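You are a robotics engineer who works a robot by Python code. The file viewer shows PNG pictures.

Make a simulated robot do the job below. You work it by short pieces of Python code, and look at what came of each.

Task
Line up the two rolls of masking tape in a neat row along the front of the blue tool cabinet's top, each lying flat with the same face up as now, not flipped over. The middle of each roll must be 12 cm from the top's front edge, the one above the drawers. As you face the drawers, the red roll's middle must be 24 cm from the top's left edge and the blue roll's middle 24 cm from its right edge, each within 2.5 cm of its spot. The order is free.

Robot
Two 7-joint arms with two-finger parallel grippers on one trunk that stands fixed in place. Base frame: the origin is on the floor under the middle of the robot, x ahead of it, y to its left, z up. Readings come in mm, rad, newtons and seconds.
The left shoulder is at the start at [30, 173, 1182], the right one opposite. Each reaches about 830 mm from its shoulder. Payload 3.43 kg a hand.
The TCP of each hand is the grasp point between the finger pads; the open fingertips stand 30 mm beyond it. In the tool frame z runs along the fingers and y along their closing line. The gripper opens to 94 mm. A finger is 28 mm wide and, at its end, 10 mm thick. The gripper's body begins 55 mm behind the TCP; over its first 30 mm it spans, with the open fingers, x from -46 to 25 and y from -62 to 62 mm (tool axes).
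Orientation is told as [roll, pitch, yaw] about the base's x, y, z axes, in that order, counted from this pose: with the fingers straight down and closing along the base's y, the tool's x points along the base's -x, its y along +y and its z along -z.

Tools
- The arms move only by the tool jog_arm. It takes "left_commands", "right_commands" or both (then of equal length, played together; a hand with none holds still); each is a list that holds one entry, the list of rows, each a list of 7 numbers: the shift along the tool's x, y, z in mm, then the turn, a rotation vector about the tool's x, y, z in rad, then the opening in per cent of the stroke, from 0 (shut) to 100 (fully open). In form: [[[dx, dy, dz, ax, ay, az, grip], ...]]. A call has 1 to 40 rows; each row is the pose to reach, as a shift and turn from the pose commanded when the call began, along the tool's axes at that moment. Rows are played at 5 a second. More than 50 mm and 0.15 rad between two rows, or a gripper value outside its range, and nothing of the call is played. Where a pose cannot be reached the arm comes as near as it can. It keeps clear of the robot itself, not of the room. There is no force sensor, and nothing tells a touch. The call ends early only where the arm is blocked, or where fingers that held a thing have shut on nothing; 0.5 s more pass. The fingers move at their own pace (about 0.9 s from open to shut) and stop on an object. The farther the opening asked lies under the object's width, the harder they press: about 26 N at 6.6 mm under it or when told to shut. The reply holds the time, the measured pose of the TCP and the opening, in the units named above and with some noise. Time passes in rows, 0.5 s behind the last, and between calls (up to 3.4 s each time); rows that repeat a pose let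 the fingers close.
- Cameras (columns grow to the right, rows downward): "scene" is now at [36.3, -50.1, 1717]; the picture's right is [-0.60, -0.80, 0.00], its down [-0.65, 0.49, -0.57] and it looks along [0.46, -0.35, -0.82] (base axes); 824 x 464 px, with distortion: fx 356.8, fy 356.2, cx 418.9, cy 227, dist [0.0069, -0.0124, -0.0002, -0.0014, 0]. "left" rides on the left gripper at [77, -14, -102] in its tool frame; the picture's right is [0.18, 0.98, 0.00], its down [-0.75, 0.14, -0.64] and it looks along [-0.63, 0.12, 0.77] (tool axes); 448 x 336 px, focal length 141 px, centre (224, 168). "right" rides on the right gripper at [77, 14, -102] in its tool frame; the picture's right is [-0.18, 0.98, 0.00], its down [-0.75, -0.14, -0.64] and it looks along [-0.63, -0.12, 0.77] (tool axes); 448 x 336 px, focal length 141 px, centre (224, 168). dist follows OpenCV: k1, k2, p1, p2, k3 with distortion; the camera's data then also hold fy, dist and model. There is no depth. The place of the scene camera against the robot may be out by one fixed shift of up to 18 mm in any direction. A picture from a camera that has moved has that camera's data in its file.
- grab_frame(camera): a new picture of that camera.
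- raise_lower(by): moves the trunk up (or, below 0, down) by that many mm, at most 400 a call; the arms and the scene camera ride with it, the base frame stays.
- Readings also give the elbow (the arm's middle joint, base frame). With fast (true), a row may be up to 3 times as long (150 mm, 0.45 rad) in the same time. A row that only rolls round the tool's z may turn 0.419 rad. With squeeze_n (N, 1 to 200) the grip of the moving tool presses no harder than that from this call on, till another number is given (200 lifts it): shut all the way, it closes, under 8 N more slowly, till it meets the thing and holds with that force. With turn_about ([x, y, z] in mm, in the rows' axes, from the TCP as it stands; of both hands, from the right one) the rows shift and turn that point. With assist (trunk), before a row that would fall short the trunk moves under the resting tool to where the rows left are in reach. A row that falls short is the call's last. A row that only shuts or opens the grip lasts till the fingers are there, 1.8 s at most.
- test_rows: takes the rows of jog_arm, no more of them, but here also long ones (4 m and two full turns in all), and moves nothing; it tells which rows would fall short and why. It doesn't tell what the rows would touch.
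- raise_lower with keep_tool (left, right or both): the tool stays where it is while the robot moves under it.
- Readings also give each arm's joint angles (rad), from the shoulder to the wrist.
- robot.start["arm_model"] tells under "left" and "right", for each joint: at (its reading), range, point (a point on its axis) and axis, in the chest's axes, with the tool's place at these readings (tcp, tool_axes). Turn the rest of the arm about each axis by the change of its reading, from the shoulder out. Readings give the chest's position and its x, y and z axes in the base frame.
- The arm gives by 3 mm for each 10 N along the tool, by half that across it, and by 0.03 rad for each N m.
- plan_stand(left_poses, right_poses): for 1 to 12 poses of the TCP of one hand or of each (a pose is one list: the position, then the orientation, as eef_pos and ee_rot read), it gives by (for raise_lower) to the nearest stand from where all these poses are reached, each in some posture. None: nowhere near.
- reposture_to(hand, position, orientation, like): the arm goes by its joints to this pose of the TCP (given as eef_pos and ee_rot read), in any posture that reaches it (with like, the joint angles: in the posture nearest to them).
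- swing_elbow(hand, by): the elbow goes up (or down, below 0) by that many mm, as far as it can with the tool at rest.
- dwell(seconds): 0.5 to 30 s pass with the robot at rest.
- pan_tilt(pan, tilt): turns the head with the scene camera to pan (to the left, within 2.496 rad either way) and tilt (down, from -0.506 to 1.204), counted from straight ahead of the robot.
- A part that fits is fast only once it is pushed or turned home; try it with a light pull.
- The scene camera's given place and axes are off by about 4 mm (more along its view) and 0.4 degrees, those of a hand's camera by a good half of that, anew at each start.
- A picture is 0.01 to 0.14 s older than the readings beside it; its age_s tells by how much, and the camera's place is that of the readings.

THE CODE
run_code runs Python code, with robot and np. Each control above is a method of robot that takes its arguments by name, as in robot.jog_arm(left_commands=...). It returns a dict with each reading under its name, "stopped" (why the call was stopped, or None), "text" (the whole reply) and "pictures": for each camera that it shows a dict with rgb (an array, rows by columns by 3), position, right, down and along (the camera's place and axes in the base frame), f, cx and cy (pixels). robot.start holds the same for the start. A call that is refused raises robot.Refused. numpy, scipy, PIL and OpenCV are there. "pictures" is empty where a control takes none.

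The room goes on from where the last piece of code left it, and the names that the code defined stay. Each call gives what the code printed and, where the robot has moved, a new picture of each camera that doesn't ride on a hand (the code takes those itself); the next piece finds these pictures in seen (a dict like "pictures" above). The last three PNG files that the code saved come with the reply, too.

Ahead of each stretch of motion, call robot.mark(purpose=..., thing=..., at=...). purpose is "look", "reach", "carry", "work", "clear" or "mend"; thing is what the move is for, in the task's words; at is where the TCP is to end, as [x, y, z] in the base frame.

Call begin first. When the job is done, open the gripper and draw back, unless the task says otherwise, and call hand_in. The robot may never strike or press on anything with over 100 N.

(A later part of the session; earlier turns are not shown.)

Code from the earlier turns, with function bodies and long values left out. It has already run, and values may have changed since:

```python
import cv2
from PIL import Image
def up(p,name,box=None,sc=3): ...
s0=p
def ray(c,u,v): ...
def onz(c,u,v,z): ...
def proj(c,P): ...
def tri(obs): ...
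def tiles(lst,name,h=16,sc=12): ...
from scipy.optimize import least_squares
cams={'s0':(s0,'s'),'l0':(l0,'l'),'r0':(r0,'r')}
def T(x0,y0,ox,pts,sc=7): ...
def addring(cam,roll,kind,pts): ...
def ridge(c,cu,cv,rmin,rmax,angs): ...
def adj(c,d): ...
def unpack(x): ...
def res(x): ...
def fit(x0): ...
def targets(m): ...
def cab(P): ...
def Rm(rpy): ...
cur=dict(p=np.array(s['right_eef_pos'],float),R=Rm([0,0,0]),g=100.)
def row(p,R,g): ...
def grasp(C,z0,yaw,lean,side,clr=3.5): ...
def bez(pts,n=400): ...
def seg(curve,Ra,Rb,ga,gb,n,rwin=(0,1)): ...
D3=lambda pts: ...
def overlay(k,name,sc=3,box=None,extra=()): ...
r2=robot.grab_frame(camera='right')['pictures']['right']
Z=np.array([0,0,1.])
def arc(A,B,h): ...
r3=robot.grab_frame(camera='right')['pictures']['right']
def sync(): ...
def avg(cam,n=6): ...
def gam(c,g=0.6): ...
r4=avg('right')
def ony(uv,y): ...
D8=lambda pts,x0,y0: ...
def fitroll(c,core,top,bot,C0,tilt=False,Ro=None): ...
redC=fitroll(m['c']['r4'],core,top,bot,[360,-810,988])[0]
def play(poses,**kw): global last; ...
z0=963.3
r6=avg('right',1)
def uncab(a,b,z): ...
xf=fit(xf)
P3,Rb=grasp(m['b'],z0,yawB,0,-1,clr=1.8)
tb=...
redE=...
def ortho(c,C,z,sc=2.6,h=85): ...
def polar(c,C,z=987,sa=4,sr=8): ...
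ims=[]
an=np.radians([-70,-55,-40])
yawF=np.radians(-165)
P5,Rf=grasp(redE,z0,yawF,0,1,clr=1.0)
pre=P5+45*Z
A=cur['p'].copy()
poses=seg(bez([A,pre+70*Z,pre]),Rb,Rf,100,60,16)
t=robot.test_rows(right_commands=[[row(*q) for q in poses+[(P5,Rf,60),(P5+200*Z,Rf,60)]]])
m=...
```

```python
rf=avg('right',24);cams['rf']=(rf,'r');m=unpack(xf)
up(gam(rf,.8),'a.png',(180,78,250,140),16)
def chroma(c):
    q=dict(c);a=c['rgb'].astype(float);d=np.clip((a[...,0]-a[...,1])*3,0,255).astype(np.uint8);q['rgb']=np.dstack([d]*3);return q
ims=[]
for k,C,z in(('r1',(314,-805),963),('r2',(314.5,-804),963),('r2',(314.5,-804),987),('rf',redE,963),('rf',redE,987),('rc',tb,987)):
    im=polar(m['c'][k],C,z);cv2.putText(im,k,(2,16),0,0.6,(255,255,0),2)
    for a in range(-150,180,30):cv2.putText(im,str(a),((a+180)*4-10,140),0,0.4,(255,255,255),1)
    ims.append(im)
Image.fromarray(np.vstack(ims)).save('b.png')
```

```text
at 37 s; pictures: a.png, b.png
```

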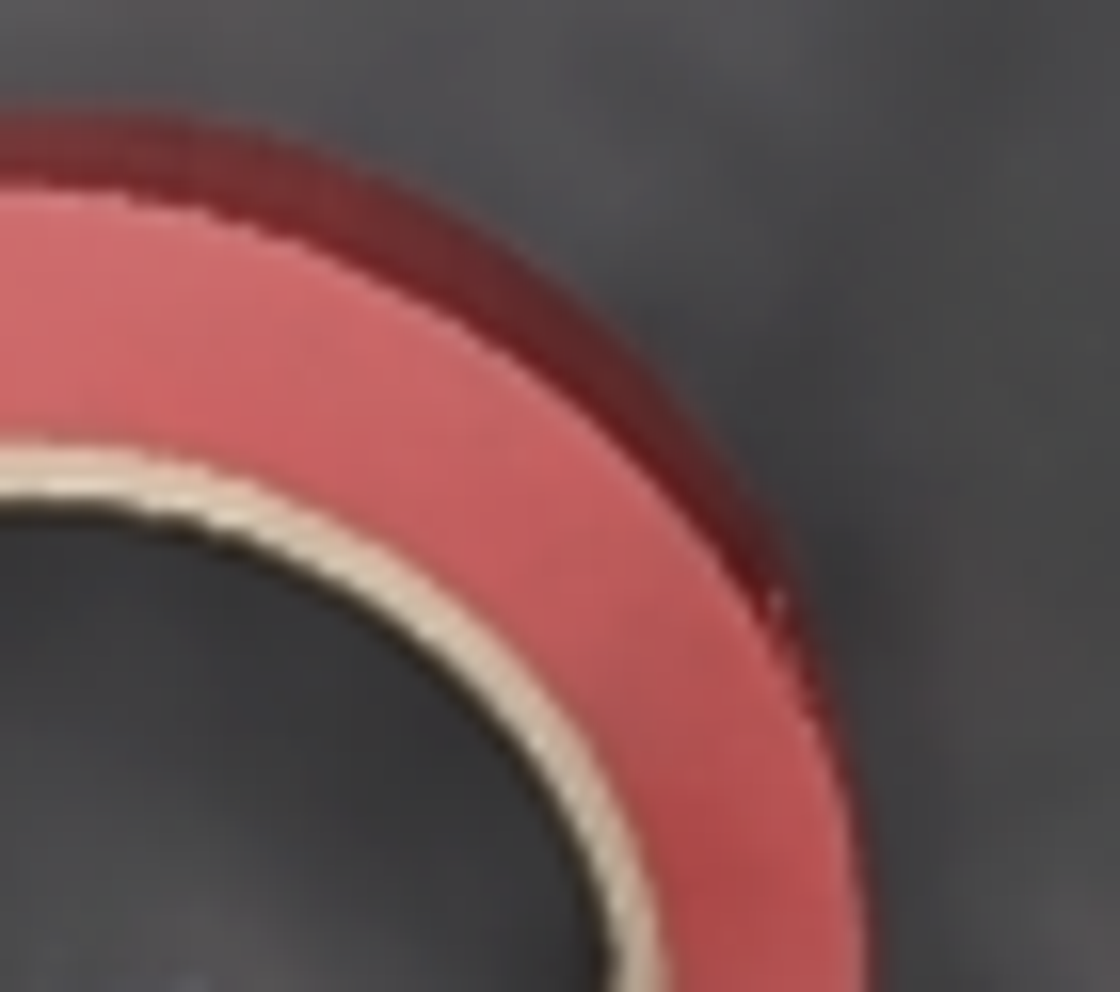

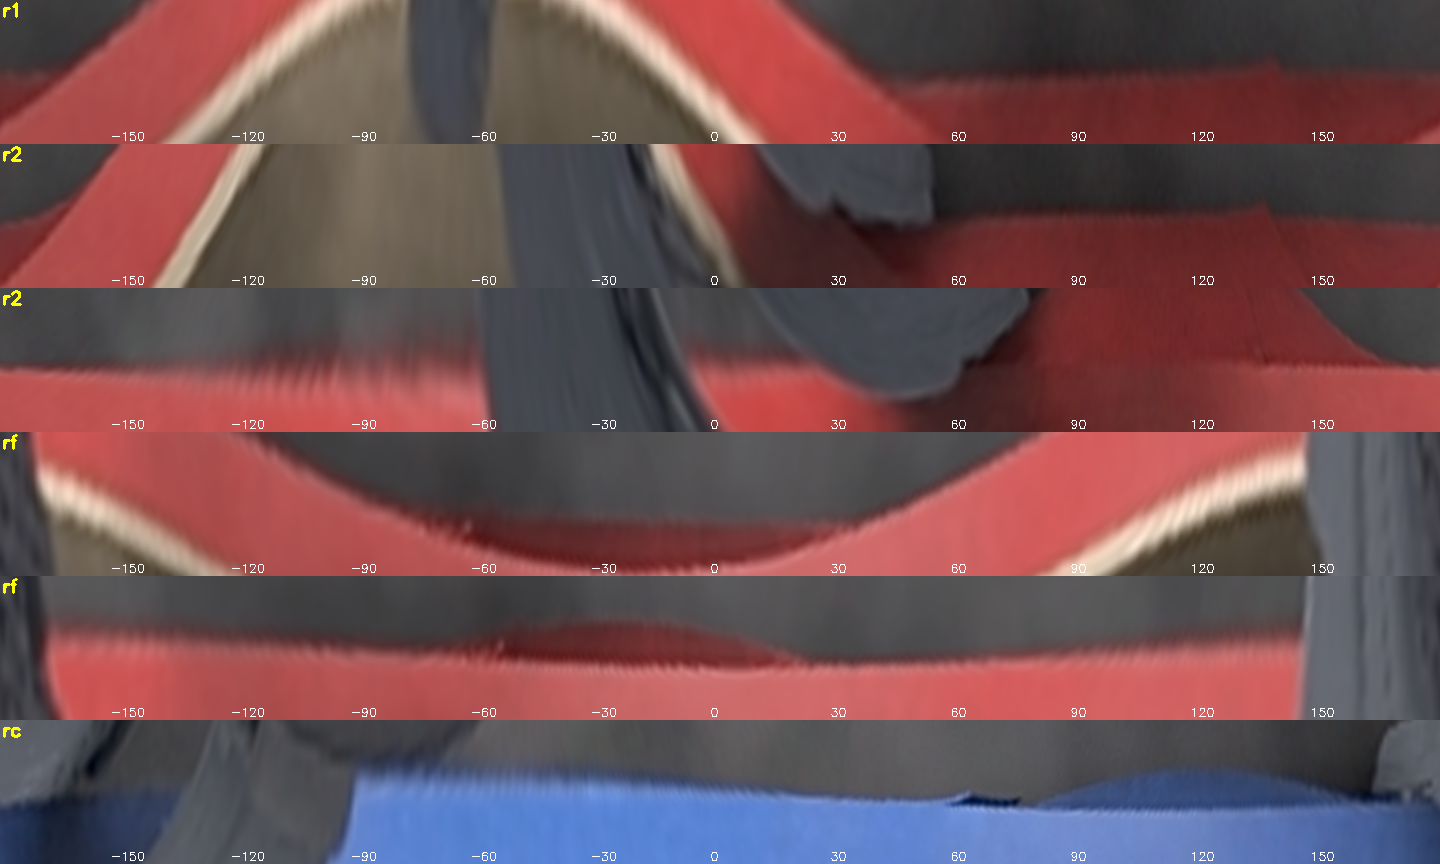

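```python
fs=np.mean([robot.grab_frame(camera='right')['pictures']['right']['rgb'].astype(float) for _ in range(24)],0)
fs=(fs+rf['rgb'])/2
Y=fs@[.299,.587,.114]
b=(slice(98,128),slice(213,240))
def st(a,lo,hi):return np.clip((a-lo)/(hi-lo)*255,0,255).astype(np.uint8)
im=np.hstack([st(Y[b],15,110),st(Y[b],20,55),st((fs[...,0]-fs[...,1])[b],-5,90)])
Image.fromarray(np.vstack([np.array(Image.fromarray(im).resize((im.shape[1]*18,im.shape[0]*18),mode)) for mode in(Image.NEAREST,Image.BICUBIC)])).save('a.png')
c=m['c']['rf']
for nm,sg in(('ccw',1),('cw',-1)):
    for z in(987,963):
        an=np.radians([-55,-55-4*sg,-55-8*sg]);rr=np.array([57.3,56.4,55.5]);print(nm,z,(proj(c,np.c_[redE[0]+rr*np.cos(an),redE[1]+rr*np.sin(an),z+0*an])-[213,98]).ravel()*18)
print(np.round(Y[106:124,222:234]).astype(int))
```

```text
ccw 987 [280.392 317.744 297.292 381.732 308.813 443.872]
ccw 963 [271.57  190.346 286.817 249.429 297.291 307.   ]
cw 987 [280.392 317.744 232.759 269.763 181.364 225.137]
cw 963 [271.57  190.346 228.988 146.177 183.163 105.198]
[[ 39  39  41  44  41  41  42  43  43  44  45  45]
 [ 37  39  38  39  42  41  42  42  43  43  44  44]
 [ 34  37  37  37  43  40  41  41  42  42  43  44]
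 [ 46  34  37  37  37  39  42  41  41  41  42  43]
 [ 89  42  34  35  35  36  38  40  40  41  41  42]
 [105  75  39  33  35  34  38  41  39  39  39  40]
 [102 103  75  34  31  33  37  40  39  38  38  39]
 [ 99 101 104  46  28  35  36  39  40  38  38  39]
 [ 99 100 103  85  39  31  39  37  38  37  37  38]
 [ 98  99 101 104  75  37  67  40  38  37  37  38]
 [ 98  97  98 103 105  47  56  36  35  37  38  38]
 [ 96  95  95  98 102  83  55  37  37  38  38  39]
 [ 95  93  93  94  98 101  62  54  38  37  38  39]
 [ 95  93  93  94  97 100  81  67  41  41  39  40]
 [ 95  94  93  94  96  99 100  81  42  42  41  41]
 [ 94  94  93  94  95  96  98  84  61  44  40  41]
 [ 94  94  93  93  94  94  97  96  61  41  42  41]
 [ 93  92  92  93  94  94  94  98 101  53  46  42]]
at 37 s; pictures: a.png
```

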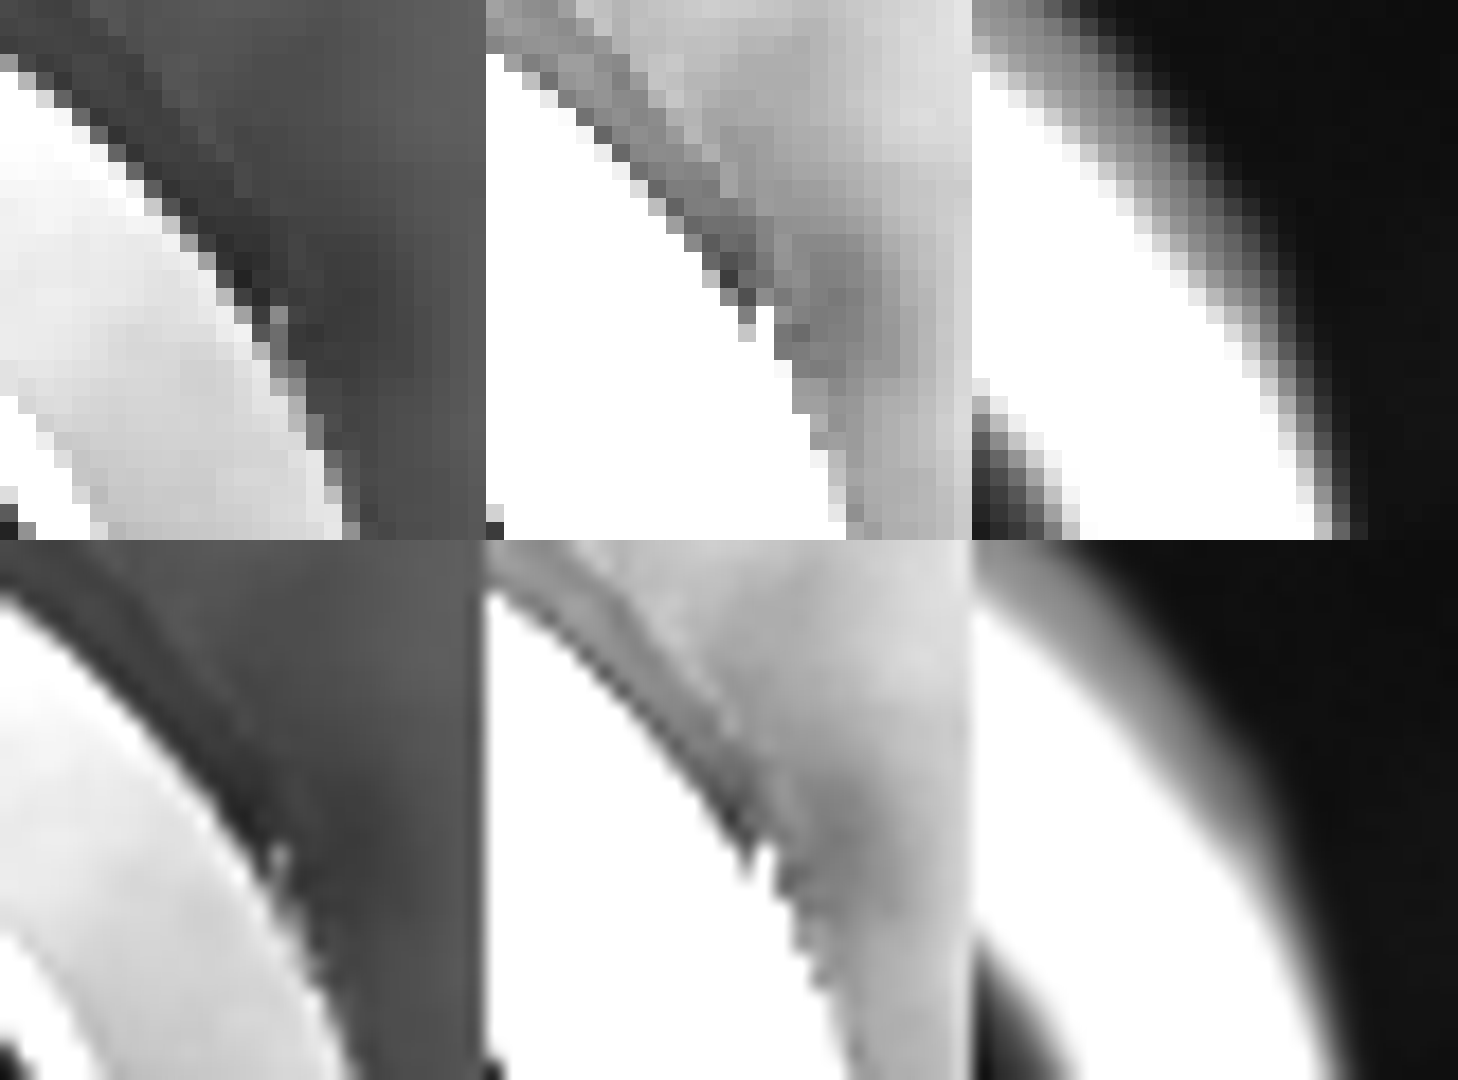

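```python
Pl=np.array([412.,-585,1030]);Rl=Rm([0,-np.radians(20),yawF])
poses=seg(bez([cur['p'],Pl]),Rf,Rl,60,60,6)
t=robot.test_rows(right_commands=[[row(*q) for q in poses]]);print(t['text'])
if 'every row is in reach' in t['text']:
    robot.mark(purpose='look',thing='red roll of masking tape',at=Pl.tolist())
    play(poses)
    rg=avg('right',16);cams['rg']=(rg,'r');m=unpack(xf)
    u,v=proj(m['c']['rg'],np.r_[redE+57*np.array([np.cos(-.96),np.sin(-.96)]),975])[0];print(u,v)
    up(gam(rg,.7),'a.png',sc=3)
    def crop(c,u,v,h=32):return np.array(Image.fromarray(gam(c,.65)['rgb']).crop((int(u)-h,int(v)-h,int(u)+h,int(v)+h)).resize((768,768),Image.BICUBIC))
    Image.fromarray(np.hstack([crop(r2,154,106),crop(rg,u,v)])).save('b.png')
    Image.fromarray(np.vstack([polar(m['c'][k],C,z) for k,C,z in(('r2',(314.5,-804),963),('rg',redE,963),('rg',redE,987))])).save('c.png')
```

```text
every row is in reach
None {'t': 38.9, 'right_eef_pos': [411.5, -585.3, 1031.1], 'right_ee_rot': [0.004, -0.351, -2.882], 'right_grip_width': 57.9, 'right_joint angles': [0.356, 1.012, -0.897, 0.808, 0.187, 1.415, 2.035], 'right_elbow': [288.4, -343.2, 1280.9], "right joints allow a turn about the tool's z of": [1.047, -5.411], 'chest position': [-0.5, -0.4, 1182.7]}
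aim [ 412. -585. 1030.] err [-0.5 -0.3  1.1]
171.57156970131945 61.04145421901889
at 39 s; pictures: scene, a.png, b.png, c.png
```

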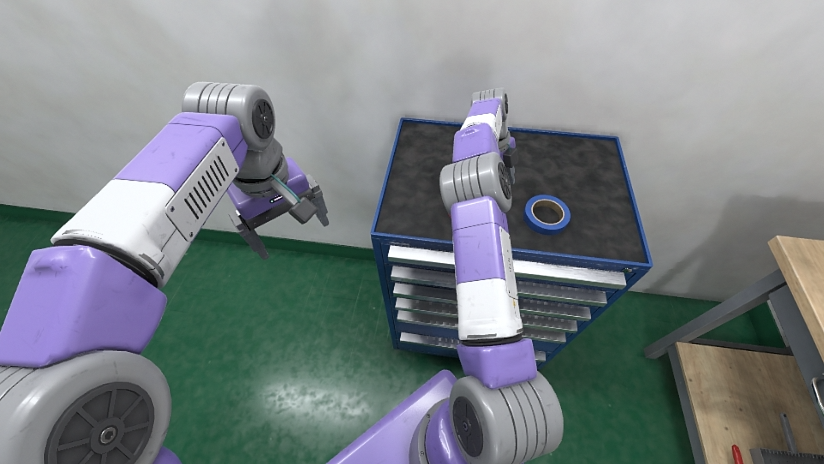

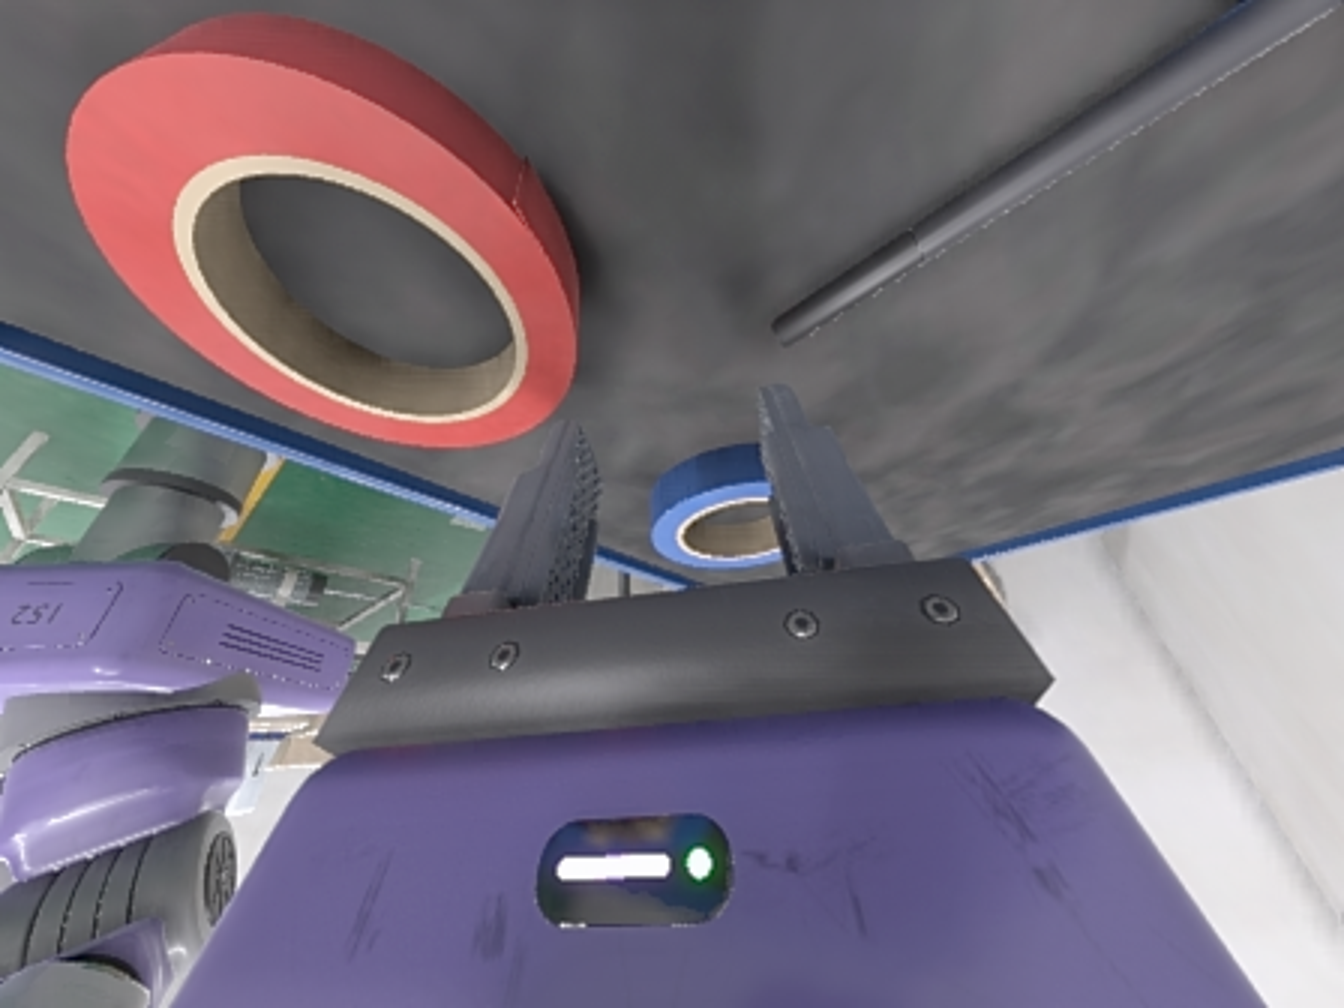

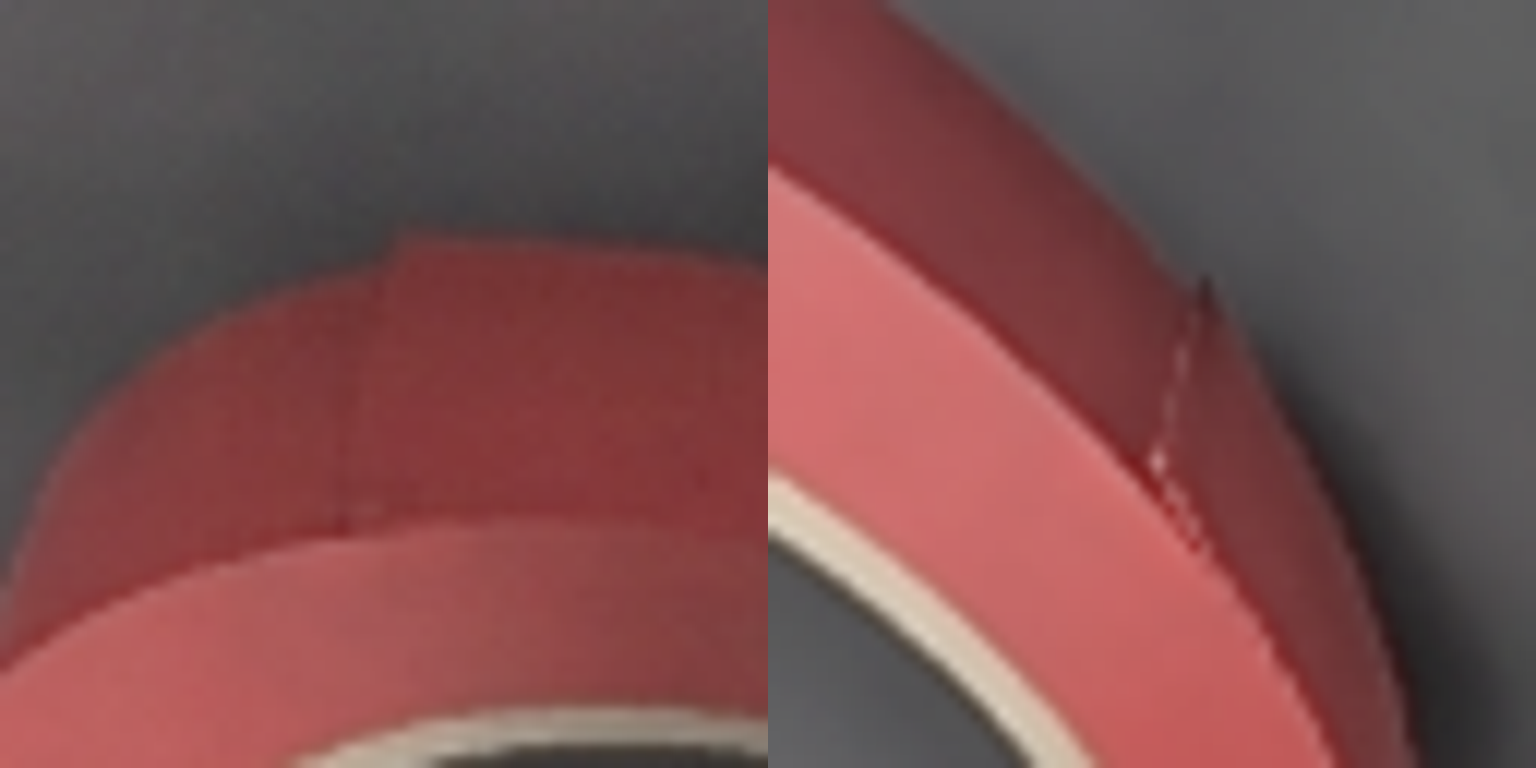

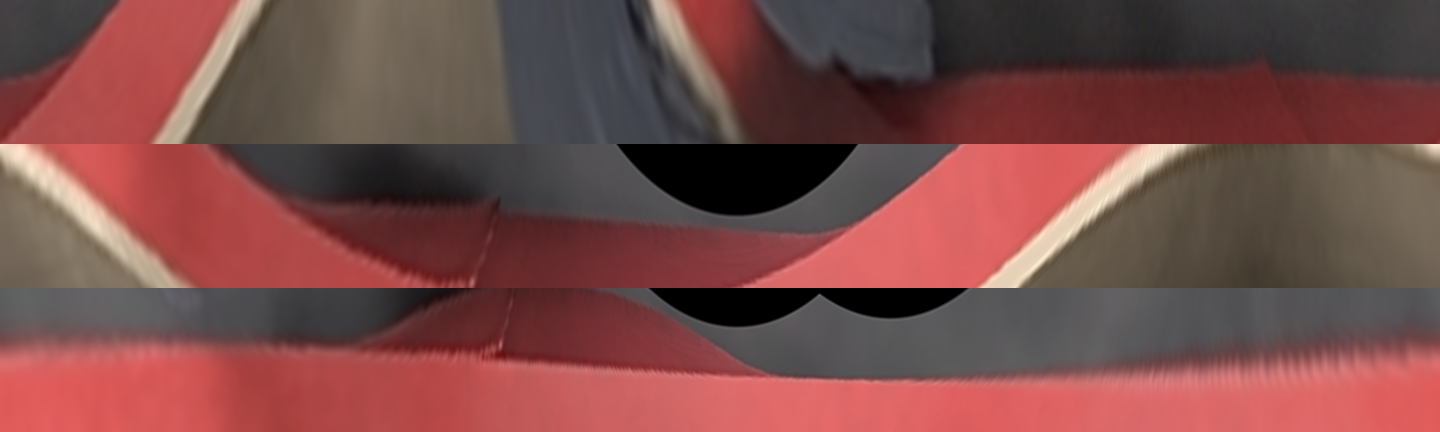

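```python
A=cur['p'].copy();E=np.array([160.,-580,1170]);Re=Rm([0,0,np.radians(-140)])
poses=seg(bez([A,A+[-25,5,110],E]),Rl,Re,60,100,12,rwin=(0.05,0.9))
t=robot.test_rows(right_commands=[[row(*q) for q in poses]]);print(t['text'])
if 'every row is in reach' in t['text']:
    robot.mark(purpose='clear',thing='red roll of masking tape',at=E.tolist())
    play(poses)
cams['se']=(avg('scene',4),'s');m=unpack(xf);se=m['c']['se']
for nm,uv in(('red',(469.5,204)),('blue',(547.7,211.5))):
    pts=np.array([onz(se,u,v,m['zt'])[:2] for u,v in ridge(se,*uv,8,20,range(0,360,20))])
    f=least_squares(lambda x:np.linalg.norm(pts-x[:2],axis=1)-x[2],np.r_[pts.mean(0),40],loss='soft_l1').x
    c_=cab(f);print(nm,f,'left',c_[0],'right',m['W']-c_[0],'front',c_[1])
```

```text
every row is in reach
None {'t': 41.6, 'right_eef_pos': [158.5, -580.2, 1171.0], 'right_ee_rot': [0.0, -0.003, -2.444], 'right_grip_width': 91.9, 'right_joint angles': [0.192, 0.026, -1.005, 1.677, -0.119, 1.124, 1.283], 'right_elbow': [48.4, -317.3, 1470.5], "right joints allow a turn about the tool's z of": [1.745, -4.189], 'chest position': [-0.5, -0.6, 1182.7]}
aim [ 160. -580. 1170.] err [-1.5 -0.2  1. ]
red [ 430.526 -499.302   39.487] left 239.15206959254877 right 440.0915686537819 front 119.03333014607337
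blue [ 289.907 -641.084   39.725] left 438.83934635431336 right 240.40429189201728 front 119.96691613217133
at 42 s; pictures: scene
```

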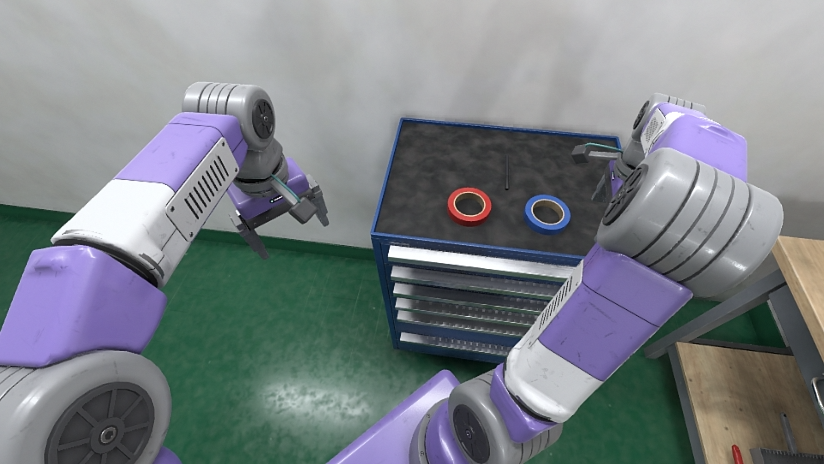

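Request:
hand_in()

```text
Handed in.
```

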